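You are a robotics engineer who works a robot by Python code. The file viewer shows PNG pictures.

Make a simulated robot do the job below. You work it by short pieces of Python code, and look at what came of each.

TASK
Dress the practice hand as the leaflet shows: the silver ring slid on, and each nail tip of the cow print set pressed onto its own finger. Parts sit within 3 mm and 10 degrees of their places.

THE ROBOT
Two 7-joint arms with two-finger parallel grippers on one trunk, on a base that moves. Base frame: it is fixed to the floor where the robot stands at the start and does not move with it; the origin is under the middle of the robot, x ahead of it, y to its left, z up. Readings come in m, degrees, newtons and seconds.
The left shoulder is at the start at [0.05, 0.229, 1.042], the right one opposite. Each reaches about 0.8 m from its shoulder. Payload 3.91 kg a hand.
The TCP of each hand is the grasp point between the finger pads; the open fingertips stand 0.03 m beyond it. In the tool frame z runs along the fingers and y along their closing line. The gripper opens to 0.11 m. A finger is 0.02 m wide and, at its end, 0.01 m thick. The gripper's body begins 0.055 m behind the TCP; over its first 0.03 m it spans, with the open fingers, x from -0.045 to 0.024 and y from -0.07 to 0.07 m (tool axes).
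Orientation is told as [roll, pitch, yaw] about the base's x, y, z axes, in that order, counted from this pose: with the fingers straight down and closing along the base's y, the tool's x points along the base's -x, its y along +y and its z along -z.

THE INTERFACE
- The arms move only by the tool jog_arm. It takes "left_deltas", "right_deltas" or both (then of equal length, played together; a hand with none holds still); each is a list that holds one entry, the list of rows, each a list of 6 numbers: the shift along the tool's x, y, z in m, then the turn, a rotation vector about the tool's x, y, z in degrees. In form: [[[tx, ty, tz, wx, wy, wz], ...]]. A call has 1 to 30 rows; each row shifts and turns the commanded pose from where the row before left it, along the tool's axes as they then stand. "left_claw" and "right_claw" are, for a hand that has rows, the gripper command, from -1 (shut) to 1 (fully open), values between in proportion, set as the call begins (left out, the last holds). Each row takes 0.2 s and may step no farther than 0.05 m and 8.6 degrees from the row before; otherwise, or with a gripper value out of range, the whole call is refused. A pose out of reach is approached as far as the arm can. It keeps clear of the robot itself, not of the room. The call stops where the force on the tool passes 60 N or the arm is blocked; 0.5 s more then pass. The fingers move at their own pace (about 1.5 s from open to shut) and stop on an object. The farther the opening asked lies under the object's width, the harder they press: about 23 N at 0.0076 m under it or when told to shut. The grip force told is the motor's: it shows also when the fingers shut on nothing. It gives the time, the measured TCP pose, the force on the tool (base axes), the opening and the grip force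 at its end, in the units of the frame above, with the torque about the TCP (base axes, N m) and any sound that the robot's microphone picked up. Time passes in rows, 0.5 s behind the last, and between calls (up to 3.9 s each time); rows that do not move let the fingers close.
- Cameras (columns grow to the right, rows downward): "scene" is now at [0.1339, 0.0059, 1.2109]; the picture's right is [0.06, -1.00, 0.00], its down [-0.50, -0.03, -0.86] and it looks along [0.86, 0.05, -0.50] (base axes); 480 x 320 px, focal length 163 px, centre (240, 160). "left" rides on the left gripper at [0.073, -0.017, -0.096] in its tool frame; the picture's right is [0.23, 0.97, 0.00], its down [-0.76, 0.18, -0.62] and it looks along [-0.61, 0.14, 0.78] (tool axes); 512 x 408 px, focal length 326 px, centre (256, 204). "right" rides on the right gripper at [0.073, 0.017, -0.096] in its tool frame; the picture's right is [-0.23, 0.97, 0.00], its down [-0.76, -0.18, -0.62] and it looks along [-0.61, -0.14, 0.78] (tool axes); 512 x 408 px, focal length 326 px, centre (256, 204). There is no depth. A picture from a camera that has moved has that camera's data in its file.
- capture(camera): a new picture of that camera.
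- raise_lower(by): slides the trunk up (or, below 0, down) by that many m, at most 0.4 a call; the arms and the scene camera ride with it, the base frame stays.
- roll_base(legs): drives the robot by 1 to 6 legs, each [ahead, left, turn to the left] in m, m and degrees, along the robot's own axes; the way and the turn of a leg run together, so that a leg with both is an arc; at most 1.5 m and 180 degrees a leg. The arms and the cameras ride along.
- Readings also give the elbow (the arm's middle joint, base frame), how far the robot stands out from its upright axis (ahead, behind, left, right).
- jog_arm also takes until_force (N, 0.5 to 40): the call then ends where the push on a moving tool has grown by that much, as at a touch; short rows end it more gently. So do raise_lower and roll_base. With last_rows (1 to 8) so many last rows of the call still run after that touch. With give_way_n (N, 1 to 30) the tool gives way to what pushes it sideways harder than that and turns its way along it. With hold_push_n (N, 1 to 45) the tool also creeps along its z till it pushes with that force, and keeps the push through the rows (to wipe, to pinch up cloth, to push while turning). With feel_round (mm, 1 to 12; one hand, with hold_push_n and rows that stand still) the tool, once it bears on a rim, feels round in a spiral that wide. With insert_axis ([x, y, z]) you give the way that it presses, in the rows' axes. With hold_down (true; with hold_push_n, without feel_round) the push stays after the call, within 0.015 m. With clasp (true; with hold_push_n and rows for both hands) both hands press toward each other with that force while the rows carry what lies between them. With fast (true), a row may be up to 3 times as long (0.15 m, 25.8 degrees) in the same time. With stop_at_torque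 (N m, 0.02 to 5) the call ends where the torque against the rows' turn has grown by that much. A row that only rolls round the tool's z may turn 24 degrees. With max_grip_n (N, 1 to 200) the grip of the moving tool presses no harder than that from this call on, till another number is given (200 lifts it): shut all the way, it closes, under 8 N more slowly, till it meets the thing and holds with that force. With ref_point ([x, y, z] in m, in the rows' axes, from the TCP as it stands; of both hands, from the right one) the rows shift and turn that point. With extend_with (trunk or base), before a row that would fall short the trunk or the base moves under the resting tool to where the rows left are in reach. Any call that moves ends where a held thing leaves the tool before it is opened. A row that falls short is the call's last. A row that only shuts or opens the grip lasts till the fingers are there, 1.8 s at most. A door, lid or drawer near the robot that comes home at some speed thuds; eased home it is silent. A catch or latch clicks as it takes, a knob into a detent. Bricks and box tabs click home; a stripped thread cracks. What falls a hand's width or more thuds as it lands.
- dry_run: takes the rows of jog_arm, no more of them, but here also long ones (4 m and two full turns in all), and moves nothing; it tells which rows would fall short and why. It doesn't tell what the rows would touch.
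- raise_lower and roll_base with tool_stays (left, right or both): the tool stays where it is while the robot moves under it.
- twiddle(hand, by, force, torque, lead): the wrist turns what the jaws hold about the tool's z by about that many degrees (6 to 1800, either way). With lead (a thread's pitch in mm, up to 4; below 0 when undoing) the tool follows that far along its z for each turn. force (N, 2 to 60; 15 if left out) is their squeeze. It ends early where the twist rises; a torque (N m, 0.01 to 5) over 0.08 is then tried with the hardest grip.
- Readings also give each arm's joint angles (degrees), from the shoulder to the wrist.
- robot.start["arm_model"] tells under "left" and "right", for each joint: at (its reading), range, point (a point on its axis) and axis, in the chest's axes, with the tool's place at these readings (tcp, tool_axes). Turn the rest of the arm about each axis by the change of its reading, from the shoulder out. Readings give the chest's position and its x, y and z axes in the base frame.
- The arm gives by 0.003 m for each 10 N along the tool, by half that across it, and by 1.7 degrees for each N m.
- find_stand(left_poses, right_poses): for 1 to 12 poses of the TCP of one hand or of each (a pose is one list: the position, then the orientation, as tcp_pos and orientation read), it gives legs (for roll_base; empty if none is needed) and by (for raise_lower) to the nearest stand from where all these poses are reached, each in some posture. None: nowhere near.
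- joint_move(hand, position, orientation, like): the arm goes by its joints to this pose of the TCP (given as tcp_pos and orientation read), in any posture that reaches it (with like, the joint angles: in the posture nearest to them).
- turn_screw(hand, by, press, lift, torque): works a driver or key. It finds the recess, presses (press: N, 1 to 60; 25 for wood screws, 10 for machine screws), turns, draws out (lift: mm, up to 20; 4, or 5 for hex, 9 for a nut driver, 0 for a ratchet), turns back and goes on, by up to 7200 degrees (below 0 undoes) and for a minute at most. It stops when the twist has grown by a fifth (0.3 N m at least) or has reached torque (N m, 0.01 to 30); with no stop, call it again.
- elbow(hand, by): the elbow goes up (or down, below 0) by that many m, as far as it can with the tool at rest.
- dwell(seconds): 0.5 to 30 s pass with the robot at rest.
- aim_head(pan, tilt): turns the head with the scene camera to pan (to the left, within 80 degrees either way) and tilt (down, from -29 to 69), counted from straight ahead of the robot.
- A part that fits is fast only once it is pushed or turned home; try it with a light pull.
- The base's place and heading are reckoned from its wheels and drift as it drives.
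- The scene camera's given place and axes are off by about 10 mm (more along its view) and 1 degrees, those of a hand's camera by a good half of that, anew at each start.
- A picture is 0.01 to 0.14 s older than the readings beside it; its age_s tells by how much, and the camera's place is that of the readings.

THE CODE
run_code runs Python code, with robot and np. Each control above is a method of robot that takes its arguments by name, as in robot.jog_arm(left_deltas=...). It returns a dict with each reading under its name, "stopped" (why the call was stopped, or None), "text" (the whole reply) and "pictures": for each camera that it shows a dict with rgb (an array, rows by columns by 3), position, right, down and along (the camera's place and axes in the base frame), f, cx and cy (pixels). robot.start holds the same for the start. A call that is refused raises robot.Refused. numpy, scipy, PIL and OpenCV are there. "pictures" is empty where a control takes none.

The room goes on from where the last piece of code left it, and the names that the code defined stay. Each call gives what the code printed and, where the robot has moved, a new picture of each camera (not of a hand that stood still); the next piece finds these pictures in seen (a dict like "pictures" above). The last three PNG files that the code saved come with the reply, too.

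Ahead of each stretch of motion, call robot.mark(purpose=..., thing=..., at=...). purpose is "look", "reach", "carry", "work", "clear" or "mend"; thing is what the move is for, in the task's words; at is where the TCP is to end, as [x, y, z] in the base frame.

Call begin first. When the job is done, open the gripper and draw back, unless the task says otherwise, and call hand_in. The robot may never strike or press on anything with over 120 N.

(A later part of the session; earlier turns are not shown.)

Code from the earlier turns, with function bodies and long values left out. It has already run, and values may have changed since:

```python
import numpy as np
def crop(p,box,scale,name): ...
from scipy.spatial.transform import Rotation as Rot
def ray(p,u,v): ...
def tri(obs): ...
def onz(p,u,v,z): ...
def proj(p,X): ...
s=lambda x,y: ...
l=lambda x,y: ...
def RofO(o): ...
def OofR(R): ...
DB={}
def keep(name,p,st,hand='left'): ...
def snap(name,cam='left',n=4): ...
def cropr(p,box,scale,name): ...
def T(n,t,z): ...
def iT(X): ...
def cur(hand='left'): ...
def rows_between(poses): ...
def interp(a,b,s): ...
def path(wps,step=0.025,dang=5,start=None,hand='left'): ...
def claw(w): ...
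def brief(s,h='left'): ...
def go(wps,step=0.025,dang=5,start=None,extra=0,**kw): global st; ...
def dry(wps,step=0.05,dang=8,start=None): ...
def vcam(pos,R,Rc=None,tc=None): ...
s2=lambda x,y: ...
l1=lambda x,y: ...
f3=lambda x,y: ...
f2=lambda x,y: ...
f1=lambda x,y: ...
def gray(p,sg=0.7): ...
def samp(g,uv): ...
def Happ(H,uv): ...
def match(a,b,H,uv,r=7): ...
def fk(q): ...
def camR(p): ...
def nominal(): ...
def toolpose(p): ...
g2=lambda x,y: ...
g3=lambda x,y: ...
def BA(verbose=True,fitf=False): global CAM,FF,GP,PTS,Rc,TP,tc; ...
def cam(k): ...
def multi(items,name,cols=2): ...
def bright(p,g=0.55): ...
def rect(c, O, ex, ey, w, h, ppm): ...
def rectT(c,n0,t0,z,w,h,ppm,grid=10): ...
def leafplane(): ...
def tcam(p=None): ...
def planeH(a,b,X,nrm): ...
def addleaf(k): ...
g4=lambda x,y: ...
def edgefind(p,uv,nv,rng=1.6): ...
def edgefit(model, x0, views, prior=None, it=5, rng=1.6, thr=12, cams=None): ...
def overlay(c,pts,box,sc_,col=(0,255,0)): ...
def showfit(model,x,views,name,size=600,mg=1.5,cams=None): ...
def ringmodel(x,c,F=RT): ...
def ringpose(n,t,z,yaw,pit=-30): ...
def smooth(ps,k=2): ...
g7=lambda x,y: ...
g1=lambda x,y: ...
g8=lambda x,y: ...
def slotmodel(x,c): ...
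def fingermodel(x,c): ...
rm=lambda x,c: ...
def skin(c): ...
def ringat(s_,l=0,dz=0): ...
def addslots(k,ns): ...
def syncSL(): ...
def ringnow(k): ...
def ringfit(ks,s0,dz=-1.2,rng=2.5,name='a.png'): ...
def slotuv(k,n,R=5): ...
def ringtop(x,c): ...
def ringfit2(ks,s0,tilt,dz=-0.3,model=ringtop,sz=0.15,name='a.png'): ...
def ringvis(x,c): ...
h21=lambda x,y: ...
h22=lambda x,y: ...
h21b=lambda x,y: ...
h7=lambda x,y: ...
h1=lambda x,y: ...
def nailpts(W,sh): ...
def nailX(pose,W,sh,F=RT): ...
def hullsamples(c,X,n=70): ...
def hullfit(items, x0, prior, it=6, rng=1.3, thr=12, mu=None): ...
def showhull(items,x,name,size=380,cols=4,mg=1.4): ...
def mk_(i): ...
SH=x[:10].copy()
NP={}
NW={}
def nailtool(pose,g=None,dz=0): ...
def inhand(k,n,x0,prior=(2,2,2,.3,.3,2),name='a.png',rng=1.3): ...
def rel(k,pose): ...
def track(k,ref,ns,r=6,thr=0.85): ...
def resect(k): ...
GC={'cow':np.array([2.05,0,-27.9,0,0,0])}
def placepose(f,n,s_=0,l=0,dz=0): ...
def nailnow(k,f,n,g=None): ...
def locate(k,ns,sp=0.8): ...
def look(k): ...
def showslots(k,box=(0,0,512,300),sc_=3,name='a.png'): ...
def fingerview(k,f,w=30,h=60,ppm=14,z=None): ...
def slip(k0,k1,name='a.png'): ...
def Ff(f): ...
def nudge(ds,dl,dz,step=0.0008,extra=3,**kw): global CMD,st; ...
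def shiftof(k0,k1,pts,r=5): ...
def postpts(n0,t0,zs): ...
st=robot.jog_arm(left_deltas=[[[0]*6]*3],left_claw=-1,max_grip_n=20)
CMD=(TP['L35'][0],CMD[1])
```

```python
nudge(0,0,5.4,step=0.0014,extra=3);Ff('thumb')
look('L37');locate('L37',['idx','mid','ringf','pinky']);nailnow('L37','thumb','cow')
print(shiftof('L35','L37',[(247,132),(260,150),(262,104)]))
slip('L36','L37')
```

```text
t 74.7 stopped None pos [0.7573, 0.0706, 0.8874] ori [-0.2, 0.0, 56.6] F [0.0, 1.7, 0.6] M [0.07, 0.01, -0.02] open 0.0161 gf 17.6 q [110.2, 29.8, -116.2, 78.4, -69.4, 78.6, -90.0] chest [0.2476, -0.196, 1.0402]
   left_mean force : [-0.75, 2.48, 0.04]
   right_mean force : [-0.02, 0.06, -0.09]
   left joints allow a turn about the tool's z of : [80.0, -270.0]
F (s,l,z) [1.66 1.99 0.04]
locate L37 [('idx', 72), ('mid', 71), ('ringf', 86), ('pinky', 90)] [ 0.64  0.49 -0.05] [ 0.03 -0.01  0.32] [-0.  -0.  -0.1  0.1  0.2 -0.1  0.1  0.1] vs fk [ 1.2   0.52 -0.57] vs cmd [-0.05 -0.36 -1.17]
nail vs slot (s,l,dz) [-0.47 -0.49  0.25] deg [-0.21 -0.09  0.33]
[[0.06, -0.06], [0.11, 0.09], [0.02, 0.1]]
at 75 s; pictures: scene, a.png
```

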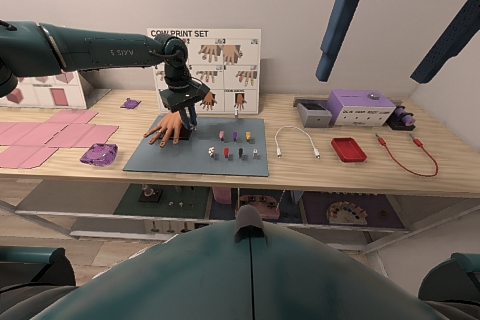

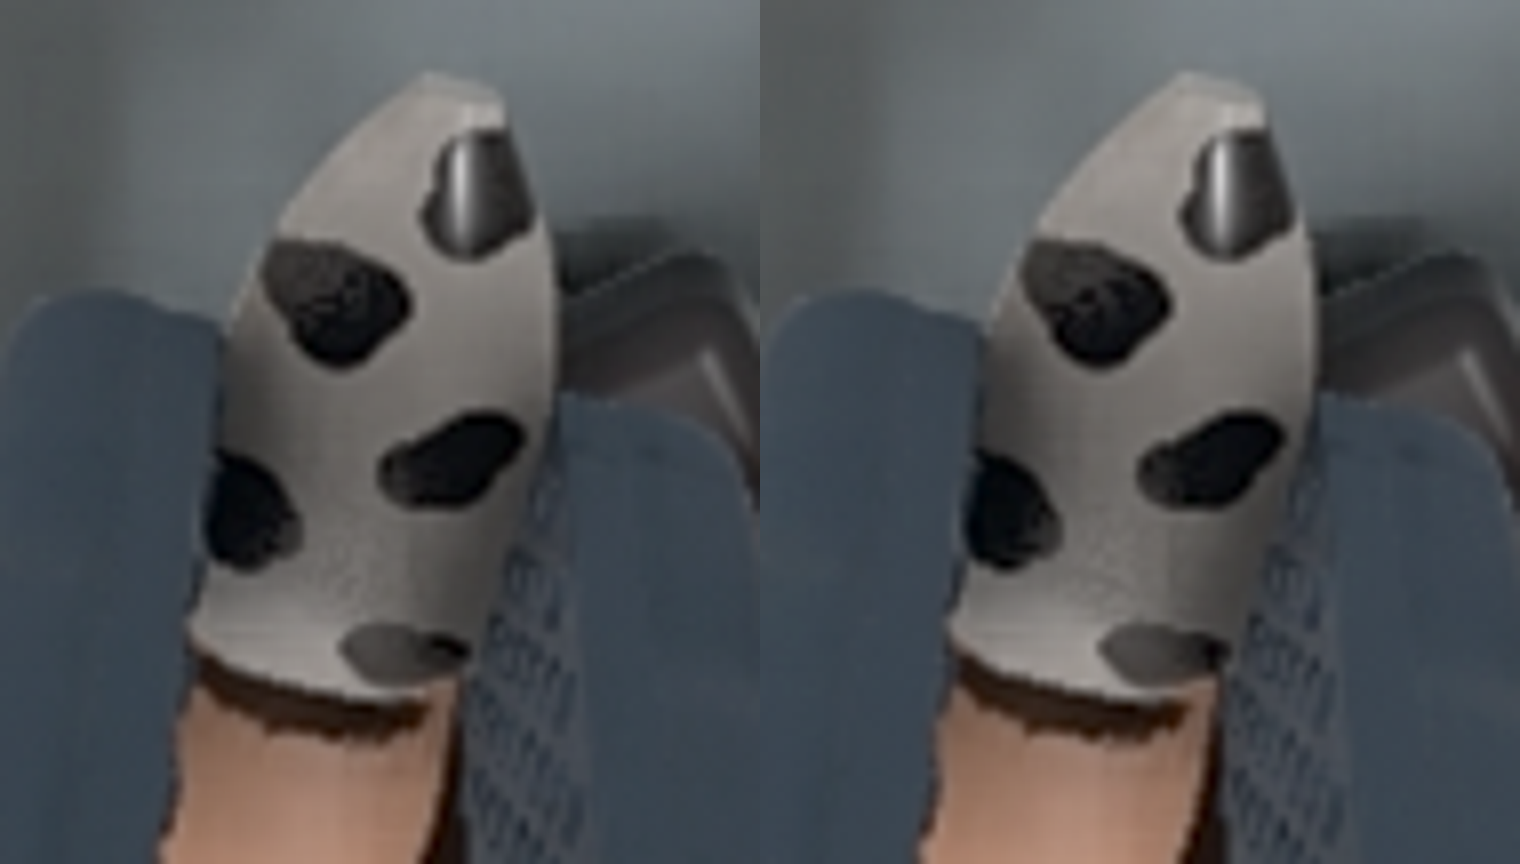

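```python
nudge(0.3,0.4,1.4,step=0.0008,extra=3);Ff('thumb')
look('L38');locate('L38',['idx','mid','ringf','pinky']);nailnow('L38','thumb','cow')
print(shiftof('L35','L38',[(247,132),(260,150),(262,104)]))
```

```text
t 76.6 stopped None pos [0.7572, 0.0703, 0.8925] ori [-0.4, -0.1, 56.7] F [-0.5, 0.4, -0.3] M [0.01, 0.02, -0.02] open 0.0161 gf 17.5 q [110.6, 29.9, -115.9, 78.3, -69.2, 78.9, -90.2] chest [0.2474, -0.1962, 1.0404]
   left_mean force : [-0.59, 0.01, -0.28]
   right_mean force : [0.21, -0.16, 0.23]
   left joints allow a turn about the tool's z of : [80.0, -270.0]
   heard : pop
F (s,l,z) [-0.32  0.5  -0.28]
locate L38 [('idx', 73), ('mid', 73), ('ringf', 84), ('pinky', 89)] [ 0.17  0.55 -0.46] [ 0.   -0.01  0.2 ] [-0.   0.  -0.1  0.1  0.2 -0.1  0.   0. ] vs fk [ 0.5   0.92 -1.42] vs cmd [ 0.08 -0.66  1.74]
nail vs slot (s,l,dz) [-0.32 -0.5   4.57] deg [-0.42 -0.05  0.29]
[[0.05, -0.1], [0.07, 0.09], [-0.08, 0.08]]
at 77 s; pictures: scene, left
```

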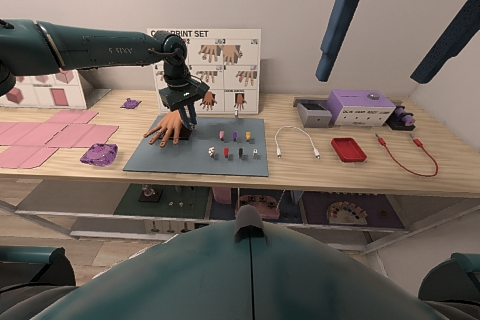

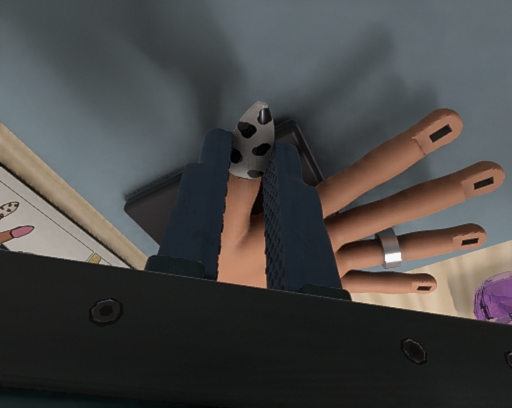

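```python
CMD=(TP['L38'][0],CMD[1])
robot.mark(purpose="work",thing="black cow print nail tip",at=list(TP['L36'][0]))
nudge(0,0,8,step=0.003,extra=0)
nudge(0,0,-9.5,step=0.0012,until_force=4,extra=2);Ff('thumb')
look('L39');locate('L39',['idx','mid','ringf','pinky']);d=nailnow('L39','thumb','cow')
if d[2]<4.5:
    nudge(0,0,-d[2]-6.5,step=0.001,extra=3,until_force=13);Ff('thumb')
    look('L40');locate('L40',['idx','mid','ringf','pinky']);d=nailnow('L40','thumb','cow')
    print(shiftof('L35','L40',[(247,132),(260,150),(262,104)]))
    slip('L36','L40')
```

```text
t 78.1 stopped None pos [0.7573, 0.0706, 0.897] ori [-0.4, -0.1, 56.7] F [-0.1, -1.3, -0.4] M [-0.02, 0.03, -0.02] open 0.0161 gf 17.5 q [111.0, 29.9, -115.6, 78.0, -68.9, 79.7, -90.3] chest [0.2476, -0.1962, 1.0403]
   left joints allow a turn about the tool's z of : [80.0, -270.0]
t 80.4 stopped stopped in row 9 (left hand): the force on the tool changed by as much as was asked; the commanded pose now lies on the row's line, as far along as the tool got pos [0.7567, 0.0704, 0.8914] ori [-0.4, -0.1, 56.7] F [-0.3, -0.7, -0.9] M [-0.01, 0.01, 0.02] open 0.0161 gf 18.1 q [110.3, 30.0, -115.7, 78.3, -69.4, 79.0, -90.1] chest [0.2475, -0.1962, 1.0402]
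   left joints allow a turn about the tool's z of : [80.0, -270.0]
   stopped in row 9 (left hand) : the force on the tool changed by as much as was asked; the commanded pose now lies on the row's line, as far along as the tool got
F (s,l,z) [-0.75 -0.13 -0.9 ]
locate L39 [('idx', 74), ('mid', 72), ('ringf', 80), ('pinky', 86)] [ 0.39  0.88 -0.3 ] [ 0.01 -0.01  0.18] [-0.  -0.  -0.1  0.1  0.2 -0.1  0.   0. ] vs fk [ 0.85  0.56 -0.95] vs cmd [0.05 0.12 0.4 ]
nail vs slot (s,l,dz) [-0.2  -0.43  3.47] deg [-0.36 -0.05  0.25]
t 83.1 stopped None pos [0.7568, 0.0698, 0.8871] ori [-0.6, -0.1, 56.8] F [-0.4, 1.3, 10.4] M [0.04, 0.0, -0.01] open 0.0161 gf 17.1 q [109.8, 30.1, -115.7, 78.4, -69.9, 78.5, -89.9] chest [0.2465, -0.1971, 1.0411]
   left_mean force : [-1.92, 0.99, 10.75]
   right_mean force : [0.34, -0.17, -0.34]
   left joints allow a turn about the tool's z of : [80.0, -270.0]
   heard : snap
F (s,l,z) [-0.23  2.15 10.75]
locate L40 [('idx', 77), ('mid', 71), ('ringf', 81), ('pinky', 90)] [0.84 0.63 0.08] [ 0.04 -0.    0.2 ] [-0.  -0.  -0.2  0.1  0.2 -0.1  0.1  0. ] vs fk [ 0.08  0.15 -0.25] vs cmd [-0.11  0.17  6.6 ]
nail vs slot (s,l,dz) [-0.2  -0.36 -0.3 ] deg [-0.52 -0.17  0.3 ]
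[[0.13, 0.04], [0.18, 0.2], [0.0, 0.04]]
at 83 s; pictures: scene, left, a.png
```

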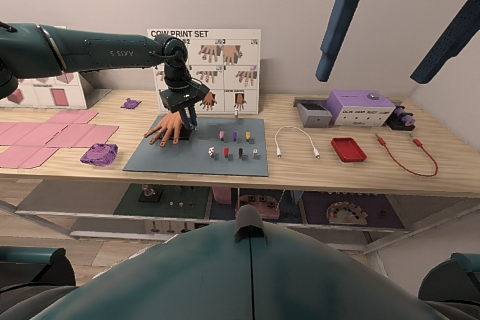

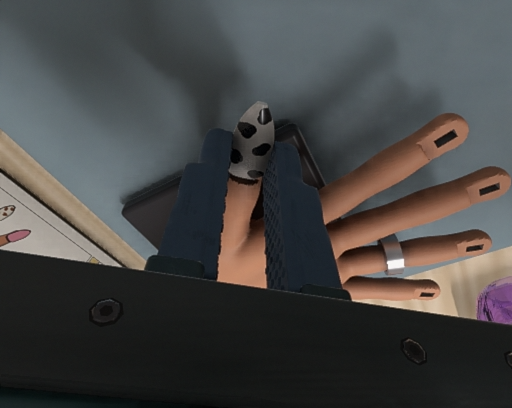

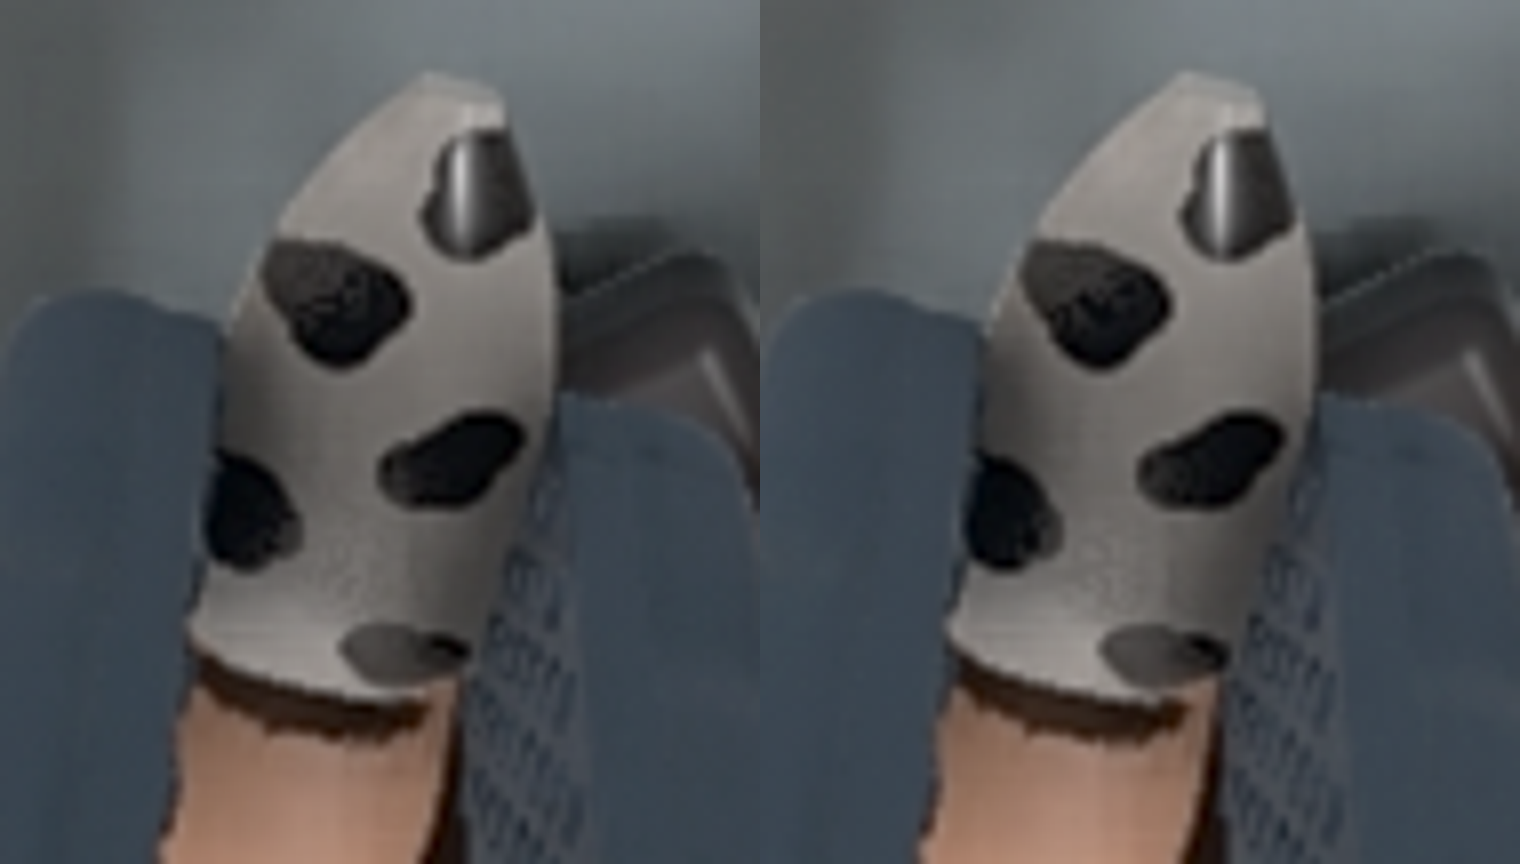

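```python
nudge(0,0,6.6,step=0.002,extra=3);F=Ff('thumb')
nudge(0,0,max(F[2],0)/1.5+1.5,step=0.0004,extra=0,until_force=max(F[2],0)+1.5);Ff('thumb')
look('L41');locate('L41',['idx','mid','ringf','pinky']);d=nailnow('L41','thumb','cow')
print(shiftof('L35','L41',[(247,132),(260,150),(262,104)]))
slip('L40','L41')
```

```text
t 84.6 stopped None pos [0.7569, 0.0698, 0.8873] ori [-0.5, 0.0, 56.7] F [-0.2, -0.9, -1.9] M [0.0, -0.01, -0.03] open 0.0161 gf 17.8 q [109.9, 30.1, -115.6, 78.4, -69.8, 78.7, -90.0] chest [0.248, -0.1956, 1.0421]
   left_mean force : [0.23, 0.07, -1.27]
   right_mean force : [0.31, -0.45, 0.32]
   left joints allow a turn about the tool's z of : [80.0, -270.0]
F (s,l,z) [ 0.19 -0.15 -1.27]
t 86.1 stopped stopped in row 4 (left hand): the force on the tool changed by as much as was asked; the commanded pose now lies on the row's line, as far along as the tool got pos [0.7569, 0.0698, 0.8875] ori [-0.5, -0.1, 56.7] F [0.0, -0.4, -0.8] M [-0.01, 0.03, 0.01] open 0.0161 gf 17.7 q [109.8, 30.1, -115.6, 78.4, -69.8, 78.8, -90.0] chest [0.2479, -0.1956, 1.0422]
   left joints allow a turn about the tool's z of : [80.0, -270.0]
   stopped in row 4 (left hand) : the force on the tool changed by as much as was asked; the commanded pose now lies on the row's line, as far along as the tool got
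F (s,l,z) [-0.33 -0.22 -0.8 ]
locate L41 [('idx', 79), ('mid', 72), ('ringf', 86), ('pinky', 93)] [0.34 0.79 0.21] [0.03 0.   0.19] [-0.  -0.  -0.1  0.1  0.2 -0.1  0.1  0. ] vs fk [ 0.97  0.14 -0.23] vs cmd [-0.06  0.13 -0.99]
nail vs slot (s,l,dz) [-0.26 -0.37  0.21] deg [-0.44 -0.05  0.23]
[[0.1, 0.08], [0.2, 0.18], [-0.07, 0.15]]
at 86 s; pictures: scene, a.png
```

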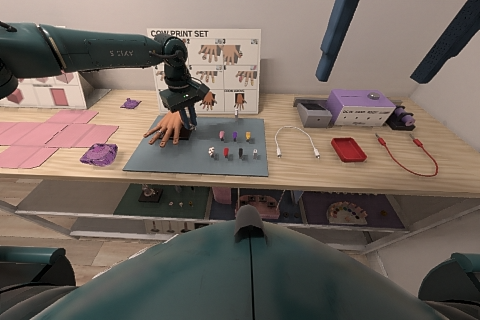

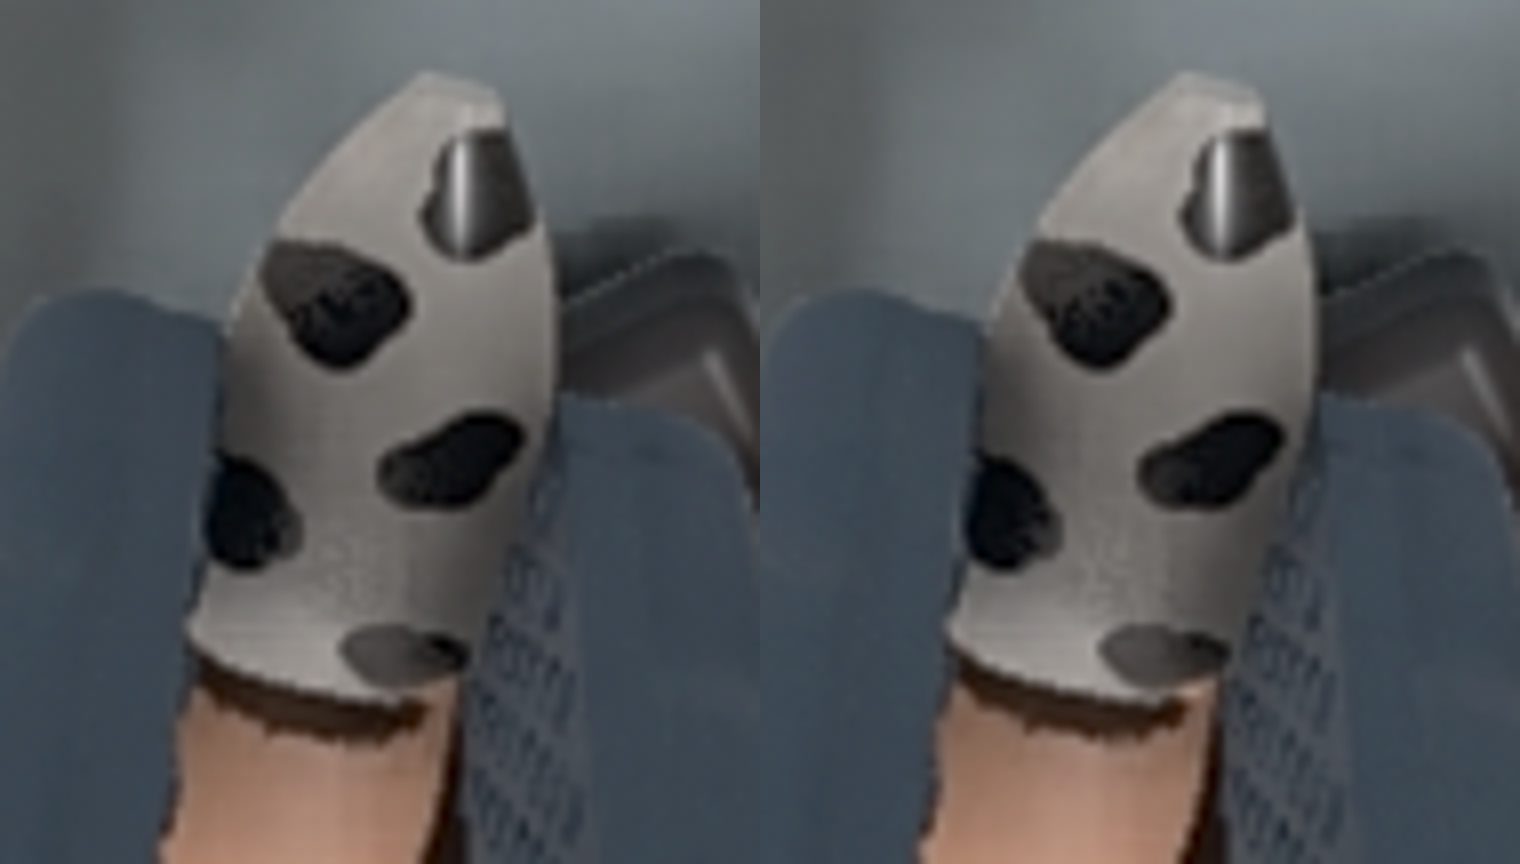

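```python
GZ=0.0303;GX=-0.002
def release_and_hover(k,f,n,thing,prev,hz=0.02):
    global st,CMD
    CMD=(TP[k][0],CMD[1])
    up=(CMD[0]+[0,0,0.012],CMD[1]);up2=(CMD[0]+[0,0,0.027],CMD[1])
    robot.mark(purpose="clear",thing=prev,at=list(up[0]))
    rows=[[0.]*6]*2+rows_between(path([up+(0.006,)],start=CMD))
    hov=nailtool(NP[n],dz=hz);mid=nailtool(NP[n],dz=hz+0.022);mid=interp(up2,mid,0.85)
    st=robot.jog_arm(left_deltas=[rows],left_claw=claw(0.030));brief(st)
    robot.mark(purpose="reach",thing=thing,at=list(hov[0]))
    go(smooth(path([interp(up2,mid,0.05)+(0.01,),mid,hov+(0.013,)],start=up,step=0.024),1),start=up);CMD=hov
for n in NP:NP[n][5]=-1.3
release_and_hover('L41','thumb','gold',"gold nail tip","black cow print nail tip")
look('L42')
def nailsat(k,n,others=()):
    # tool pose from the outlines of tips that still sit on their posts
    p=DB[k];P,R=toolpose(p);c=vcam(P,R,Rc,tc);c['rgb']=p['rgb']
    def mk(m): return lambda x:(nailX(NP[m],NW[m],SH)-P-x[:3]/1e3)@Rot.from_rotvec(x[3:],degrees=True).as_matrix()+P
    it=[(c,mk(m)) for m in (n,)+tuple(others)]
    x,sd,md=hullfit(it,np.zeros(6),np.array([.6,.6,.6,.08,.08,.1]),it=4)
    TP[k]=(P+x[:3]/1e3,Rot.from_rotvec(x[3:],degrees=True).as_matrix()@R)
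    print('nailsat',k,iT(x[:3]).round(2),x[3:].round(2),'sd',sd[:3].round(2),round(md,2),'vs fk',(iT(TP[k][0]-fk(p['q'])[0])*1e3).round(2),'vs cmd',(iT(TP[k][0]-p['cmd'][0])*1e3).round(2),'rel',rel(k,NP[n]).round(2))
    showhull(it,x,'a.png',size=500)
nailsat('L42','gold')
```

```text
t 87.6 stopped None pos [0.7566, 0.0701, 0.8988] ori [-0.5, -0.1, 56.7] F [0.2, -0.4, 0.3] M [-0.04, -0.01, 0.0] open 0.0301 gf 0.0 q [110.8, 30.1, -115.0, 78.1, -69.2, 80.1, -90.2] chest [0.2478, -0.1956, 1.0422]
   left joints allow a turn about the tool's z of : [80.0, -270.0]
t 90.6 stopped None pos [0.7754, -0.1207, 0.8875] ori [-0.4, 0.0, 8.6] F [-0.1, -0.5, -0.1] M [-0.01, -0.02, 0.01] open 0.0301 gf 0.0 q [103.8, 3.5, -106.6, 63.3, -70.3, 82.2, -124.1] chest [0.248, -0.1956, 1.0425]
   left joints allow a turn about the tool's z of : [50.0, -310.0]
   err mm [-0.5512  1.208  -1.2372] deg [-0.3956 -0.0591  0.2   ]
nailsat L42 [ 0.18 -0.06  0.42] [ 0.   -0.01  0.08] sd [0.17 0.09 0.34] 0.21 vs fk [ 0.55  0.51 -0.82] vs cmd [ 0.2   0.31 -0.8 ] rel [  1.76   0.03 -49.5    0.41   0.05  -0.21]
at 91 s; pictures: scene, left, a.png
```

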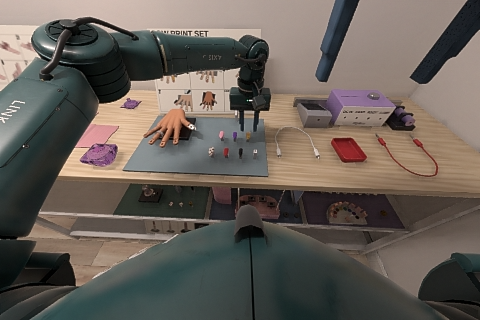

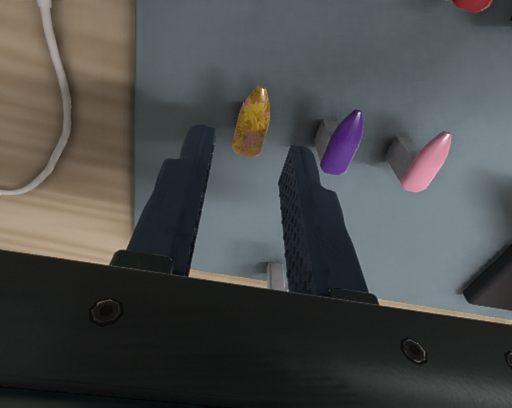

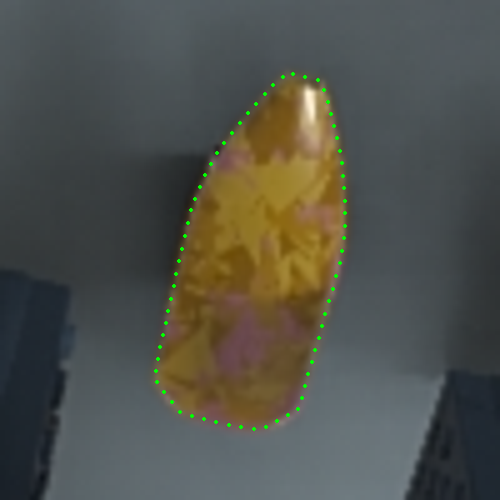

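```python
nailsat('L42','gold',['pink'])
new=nailtool(NP['gold'])
robot.mark(purpose="reach",thing="gold nail tip",at=list(new[0]))
go([new],start=TP['L42'],step=0.006);CMD=new
look('L43');nailsat('L43','gold',['pink'])
xi=inhand('L43','gold',rel('L43',NP['gold']),prior=(1,1,.3,.3,.3,2),name='b.png')
```

```text
nailsat L42 [ 0.17 -0.02  0.39] [-0.03  0.    0.13] sd [0.11 0.06 0.14] 0.19 vs fk [ 0.53  0.55 -0.85] vs cmd [ 0.18  0.35 -0.83] rel [  1.79   0.02 -49.47   0.45   0.04  -0.26]
t 91.7 stopped None pos [0.7766, -0.1226, 0.8708] ori [0.0, -0.2, 8.0] F [-0.3, -1.0, 0.7] M [0.02, 0.02, 0.0] open 0.0301 gf 0.1 q [102.2, 3.1, -107.5, 63.3, -71.5, 80.9, -124.3] chest [0.2479, -0.1956, 1.0425]
   left joints allow a turn about the tool's z of : [50.0, -310.0]
   err mm [ 0.6488 -0.692   2.0628] deg [ 0.0285 -0.198  -0.4   ]
nailsat L43 [-0.38  0.28 -0.63] [-0.07  0.02  0.06] sd [0.09 0.05 0.14] 0.18 vs fk [-0.03 -0.09 -0.54] vs cmd [-0.19 -0.57  1.5 ] rel [  2.1    0.6  -31.8    0.01   0.13   0.34]
in hand L43 [  2.05   0.55 -31.81   0.05   0.1    0.24] sd [0.13 0.06 0.23 0.3  0.28 0.23] 0.2
at 92 s; pictures: scene, left, a.png, b.png
```

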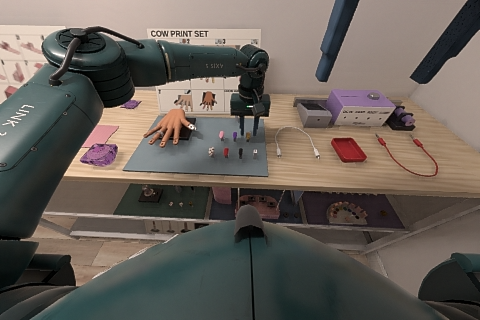

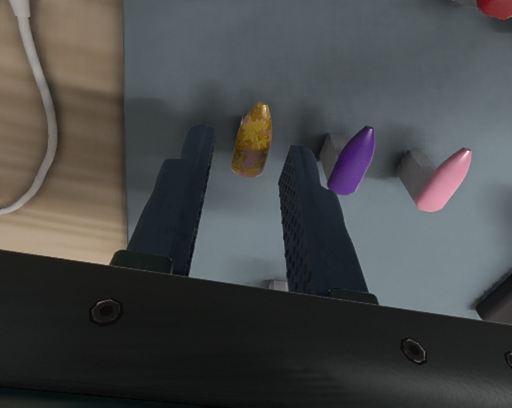

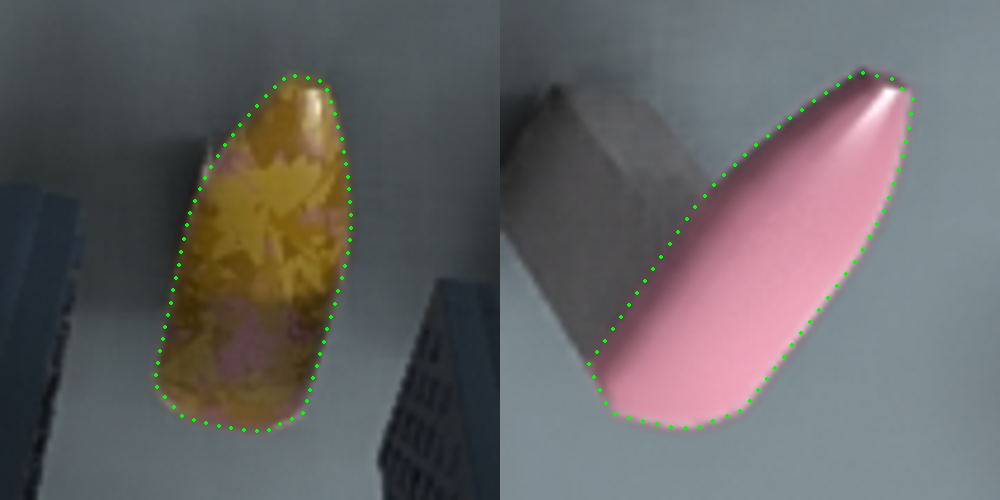

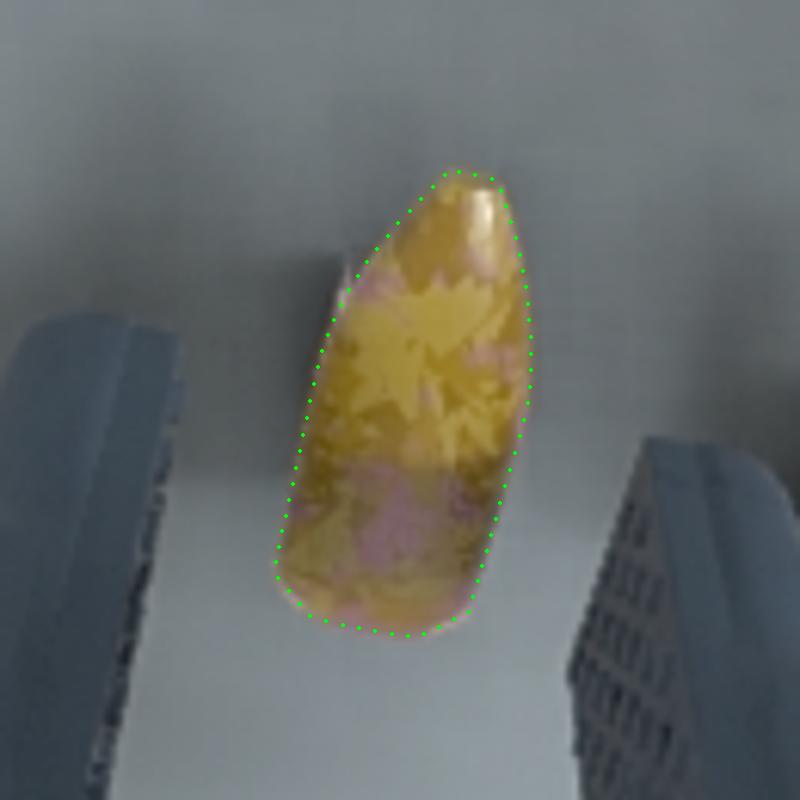

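```python
CMD=TP['L43']
nudge(0,0.55,-1.5,step=0.001,extra=0,left_claw=claw(0.022))
look('L44');nailsat('L44','gold',['pink']);g=rel('L44',NP['gold'])
def grab(k,n,others,g):
    global st
    st=robot.jog_arm(left_deltas=[[[0]*6]*3],left_claw=-1,max_grip_n=20);brief(st)
    look(k)
    return inhand(k,n,np.r_[g[0],0,g[2],0,0,0],prior=(.5,.2,.2,.5,.5,.5),name='b.png',rng=1.0)
if -30.8<g[2]<-29.7 and abs(g[1])<0.8:
    xi=grab('L45','gold',['pink'],g)
```

```text
t 92.6 stopped None pos [0.777, -0.1203, 0.8669] ori [0.0, -0.2, 8.0] F [-0.5, 0.2, 0.1] M [-0.02, -0.03, 0.0] open 0.0222 gf 0.1 q [102.0, 3.2, -107.6, 63.5, -71.6, 80.7, -124.3] chest [0.2479, -0.1956, 1.0425]
   left joints allow a turn about the tool's z of : [50.0, -310.0]
nailsat L44 [-0.96  0.27  0.6 ] [-0.03  0.02  0.12] sd [0.09 0.04 0.13] 0.1 vs fk [ 0.71  0.65 -0.28] vs cmd [ 0.22  0.61 -0.63] rel [  1.89  -0.56 -29.67   0.03   0.14   0.31]
at 93 s; pictures: scene, left, a.png
```

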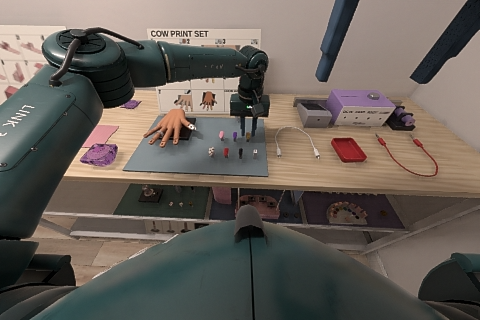

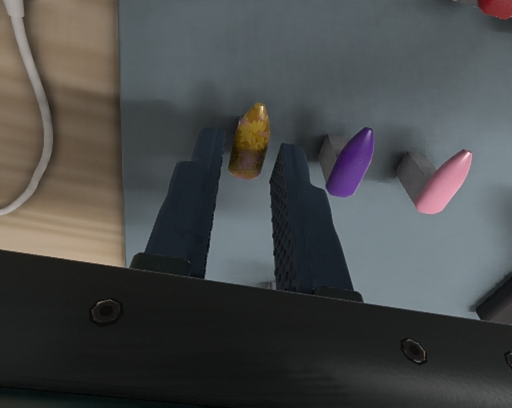

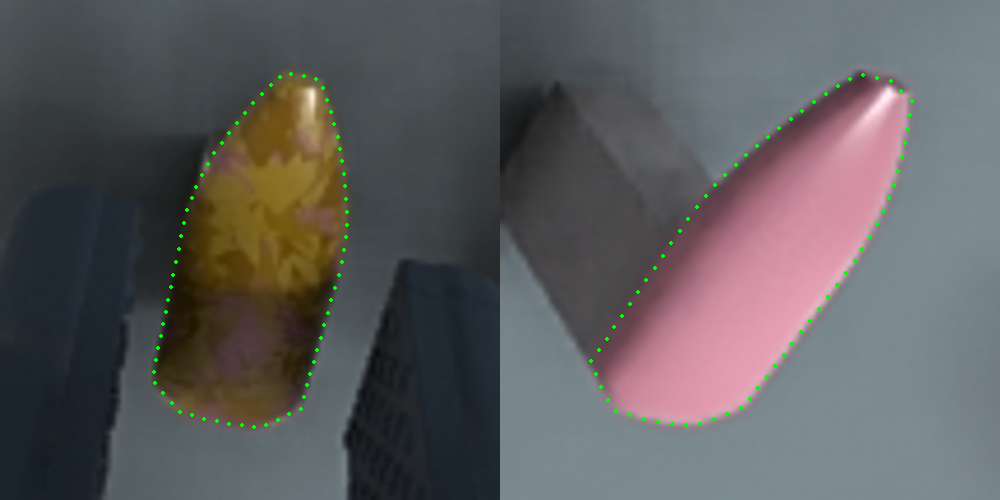

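```python
CMD=TP['L44']
nudge(0,-0.3,0.4,extra=3,left_claw=-1,max_grip_n=20)
look('L45')
def nailsat2(k,n,others):
    p=DB[k];P,R=toolpose(p);c=vcam(P,R,Rc,tc);c['rgb']=p['rgb']
nailsat('L45','gold',['pink']);g=rel('L45',NP['gold'])
xi=inhand('L45','gold',np.r_[g[0],0,g[2],0,0,0],prior=(.5,.2,.2,.5,.5,.5),name='b.png',rng=1.0)
print(shiftof('L44','L45',[(252,135),(248,160),(259,108)]))
```

```text
t 94.0 stopped None pos [0.777, -0.122, 0.8687] ori [0.1, -0.2, 8.0] F [0.0, -0.5, -0.7] M [-0.02, 0.01, -0.02] open 0.0133 gf 17.5 q [102.0, 3.1, -107.5, 63.3, -71.6, 80.8, -124.3] chest [0.2479, -0.1956, 1.0425]
   left_mean force : [-0.3, 0.03, -0.1]
   right_mean force : [-0.28, -0.17, 0.05]
   left joints allow a turn about the tool's z of : [50.0, -310.0]
nailsat L45 [-0.61 -0.45  0.58] [ 0.07  0.06 -0.05] sd [0.1  0.05 0.15] 0.18 vs fk [-0.06  0.39 -0.23] vs cmd [-0.41 -0.49  0.36] rel [  2.29   0.15 -30.43  -0.15   0.14   0.49]
in hand L45 [  2.25   0.06 -30.25   0.09  -0.53   0.11] sd [0.11 0.08 0.18 0.49 0.42 0.26] 0.2
[[1.76, 0.29], [0.21, 1.0], [1.18, 0.6]]
at 94 s; pictures: scene, left, a.png, b.png
```

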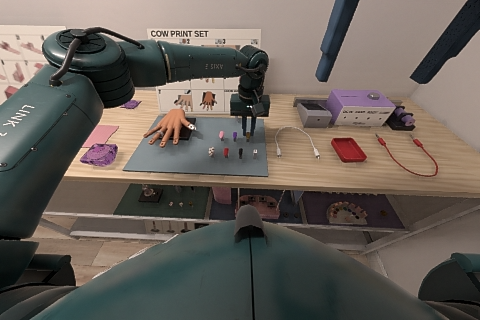

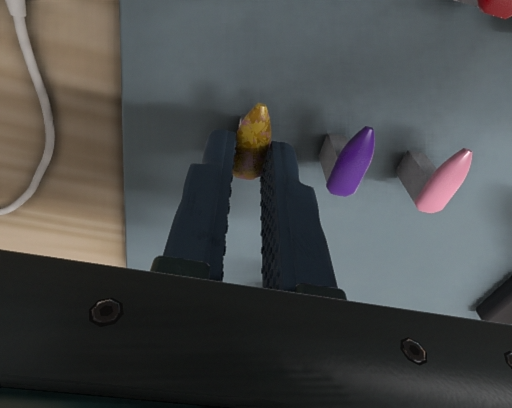

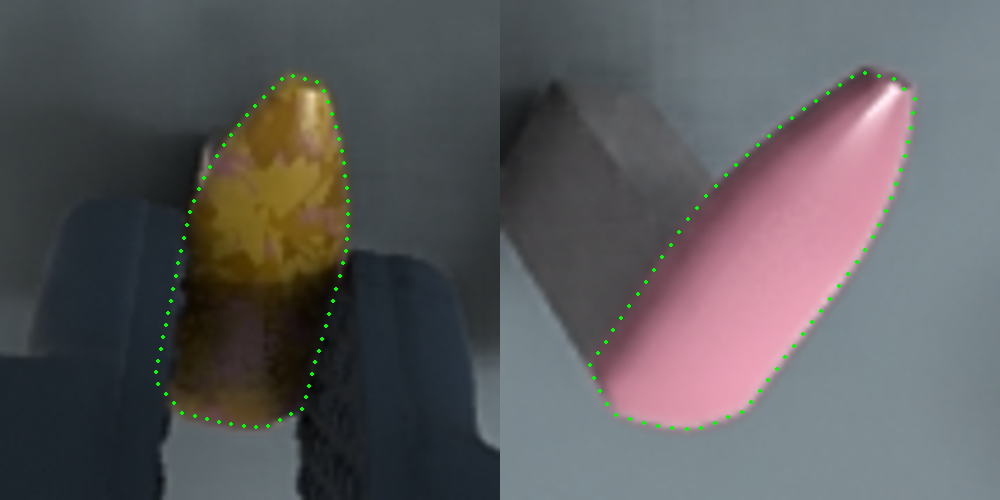

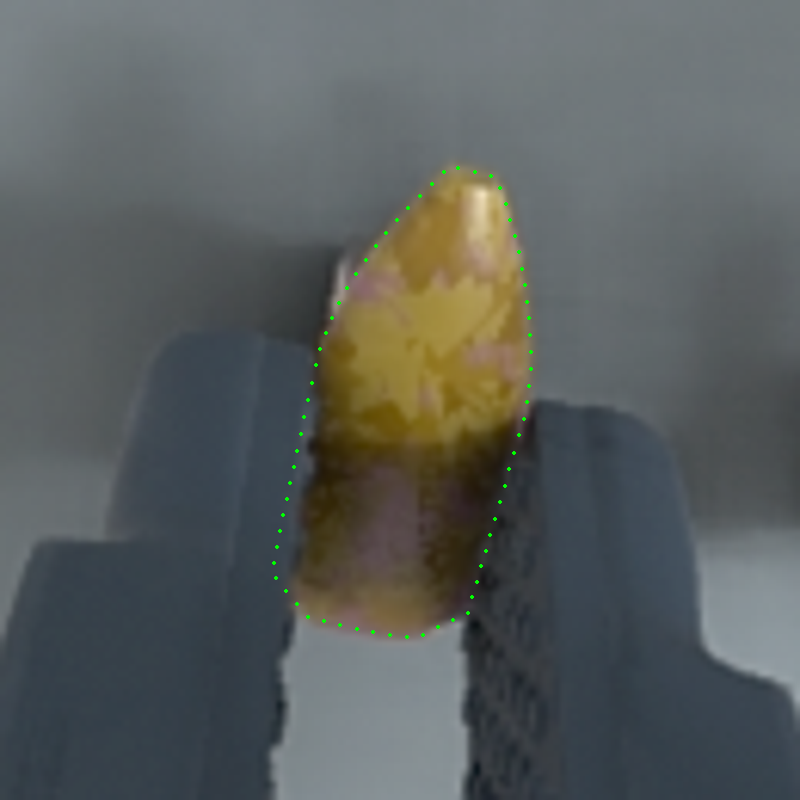

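```python
GC['gold']=np.array([2.25,0.05,-30.3,0,0,0])
def carry(k,n,f,thing,s0=-30,dz=19):
    global CMD
    CMD=TP[k];hov=placepose(f,n,s0,0,dz)
    up=(CMD[0]+[0,0,0.012],CMD[1]);up2=(CMD[0]+[0,0,0.036],CMD[1]);top=(hov[0]+[0,0,0.008],hov[1])
    robot.mark(purpose="carry",thing=thing,at=list(hov[0]))
    wps=[up+(0.004,)]+smooth(path([interp(up2,top,0.03)+(0.009,),interp(up2,top,0.9),hov+(0.012,)],start=up,step=0.024),1)
    go(wps,start=CMD,max_grip_n=23);CMD=hov
carry('L45','gold','idx',"gold nail tip")
look('L46');locate('L46',['idx','mid','ringf','pinky']);nailnow('L46','idx','gold');showslots('L46')
print(shiftof('L45','L46',[(252,132),(259,108)]))
xi=inhand('L46','gold',GC['gold'],prior=(.5,.2,.2,.5,.5,.5),name='b.png',rng=1.0)
```

```text
t 98.3 stopped None pos [0.648, 0.0783, 0.9064] ori [-0.2, -0.1, 22.8] F [-0.3, 0.1, 0.1] M [0.02, 0.03, -0.01] open 0.0133 gf 18.1 q [115.8, 46.9, -112.5, 107.6, -74.4, 81.9, -110.2] chest [0.248, -0.1957, 1.0426]
   left joints allow a turn about the tool's z of : [60.0, -290.0]
   err mm [-0.0431  0.4395 -0.05  ] deg [-0.1459 -0.1694  0.1998]
locate L46 [('idx', 33), ('ringf', 87), ('pinky', 86)] [-0.99  0.2   0.31] [ 0.01 -0.01  0.06] [-0.   0.   0.  -0.2  0.   0.1] vs fk [-0.18  0.71 -0.96] vs cmd [-1.06  0.03 -0.31]
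nail vs slot (s,l,dz) [-30.99   0.24  18.7 ] deg [-0.06 -0.07  0.25]
[[0.5, 0.06], [-0.91, 1.55]]
in hand L46 [  2.51   0.16 -30.33  -0.04   0.04   0.41] sd [0.12 0.08 0.19 0.49 0.47 0.26] 0.18
at 98 s; pictures: scene, left, a.png, b.png
```

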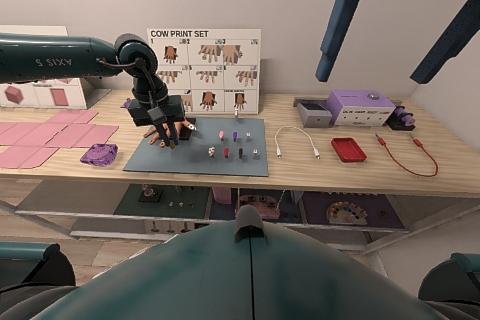

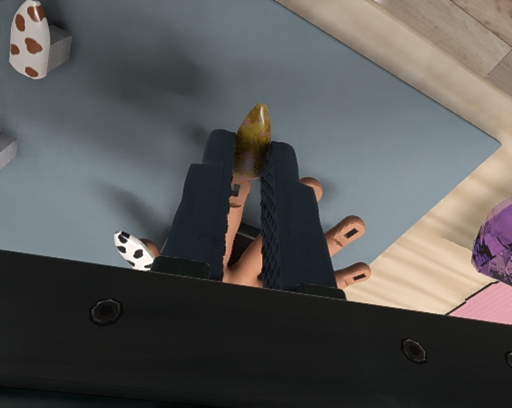

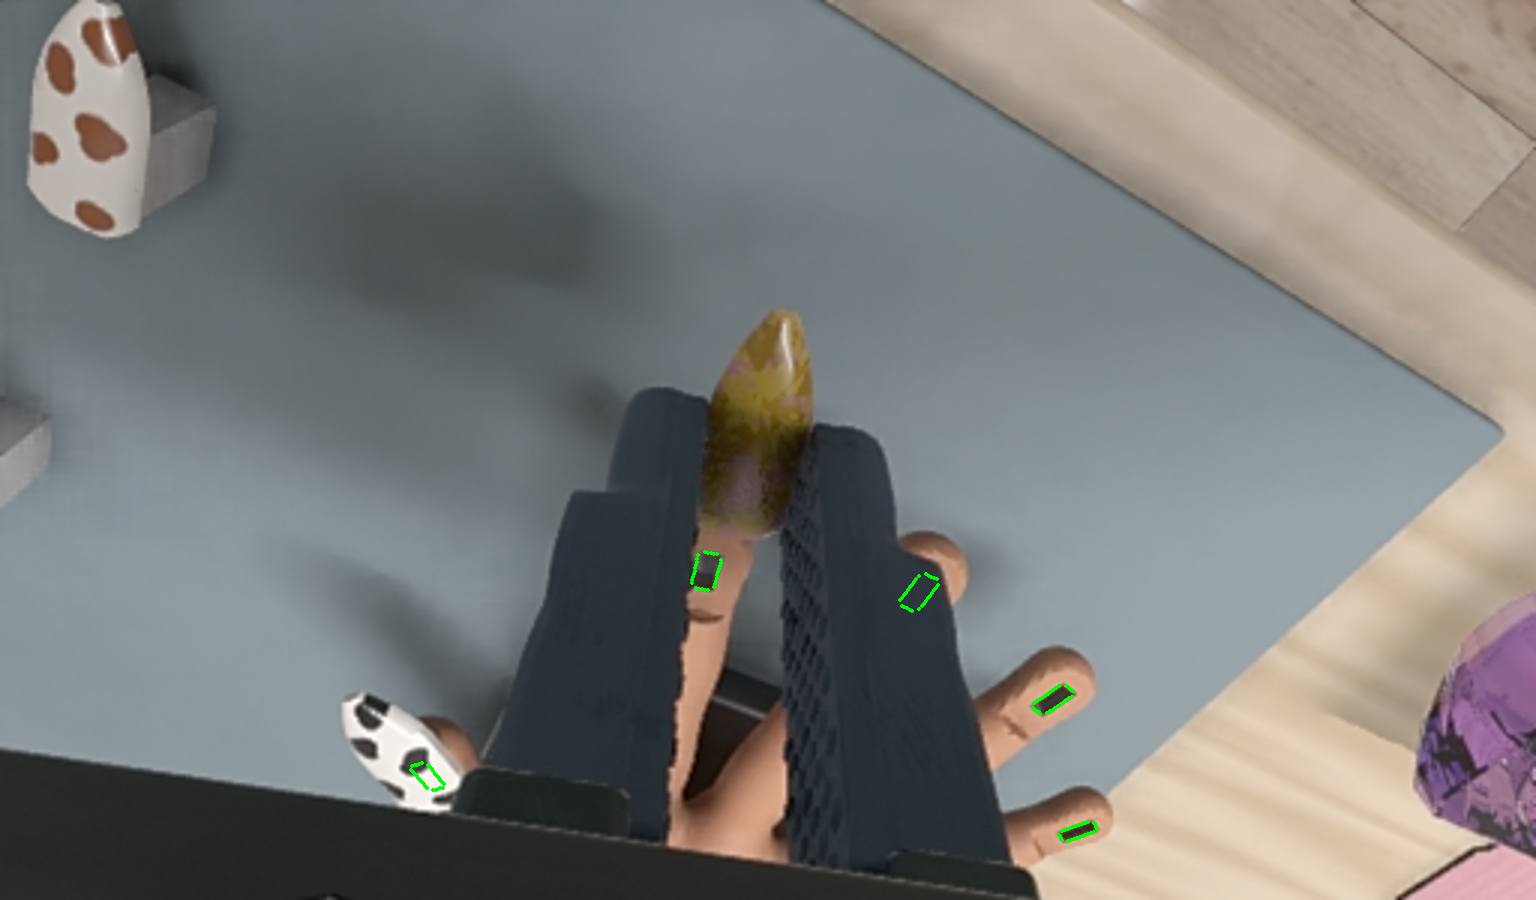

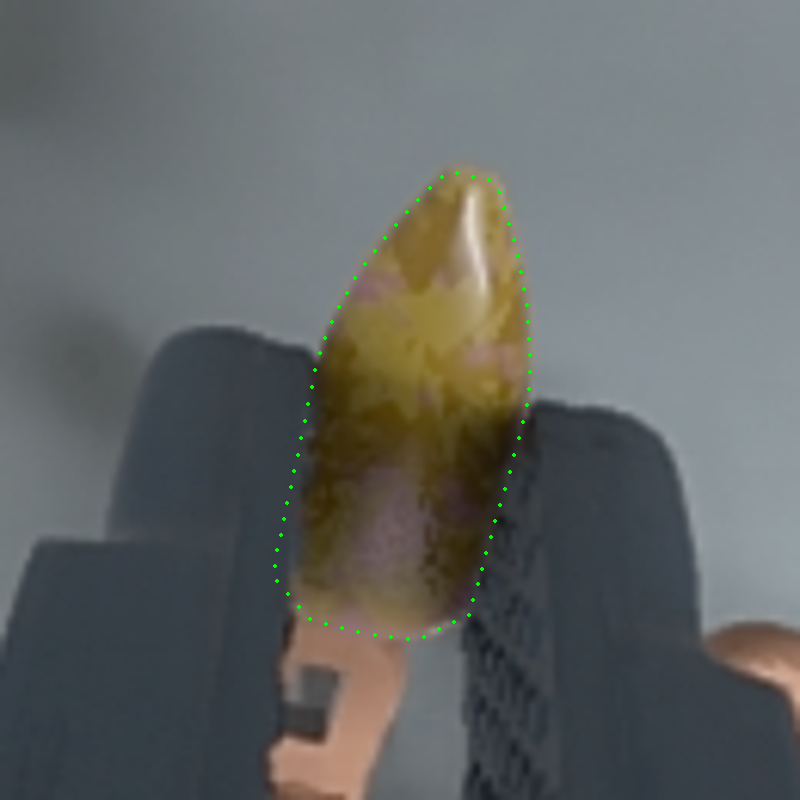

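```python
def over(k,n,f,thing,s_=-0.15,l=-0.3,dz=10):
    global CMD
    new=placepose(f,n,s_,l,dz)
    robot.mark(purpose="carry",thing=thing,at=list(new[0]))
    go([placepose(f,n,s_-2,l,dz+3.5)+(0.008,),new+(0.002,)],start=TP[k]);CMD=new
over('L46','gold','idx',"gold nail tip")
look('L47');locate('L47',['mid','ringf','pinky']);nailnow('L47','idx','gold');showslots('L47')
```

```text
t 100.0 stopped None pos [0.6753, 0.0887, 0.8982] ori [-0.1, -0.1, 22.8] F [-0.8, -0.7, -0.4] M [-0.01, -0.01, -0.03] open 0.0133 gf 18.1 q [114.3, 44.2, -113.9, 100.5, -74.2, 80.8, -115.1] chest [0.2479, -0.1956, 1.0418]
   left joints allow a turn about the tool's z of : [50.0, -290.0]
   err mm [-0.4162 -0.3548  0.75  ] deg [-0.0537 -0.1308  0.1999]
locate L47 [('mid', 73), ('ringf', 90), ('pinky', 94)] [ 0.51 -0.1  -0.11] [-0.01 -0.    0.08] [-0.1  0.1  0.  -0.2  0.   0. ] vs fk [ 0.26  0.59 -1.21] vs cmd [-0.07 -0.67  0.51]
nail vs slot (s,l,dz) [-0.31 -0.97 10.51] deg [-0.08 -0.12  0.27]
at 100 s; pictures: scene, left, a.png
```

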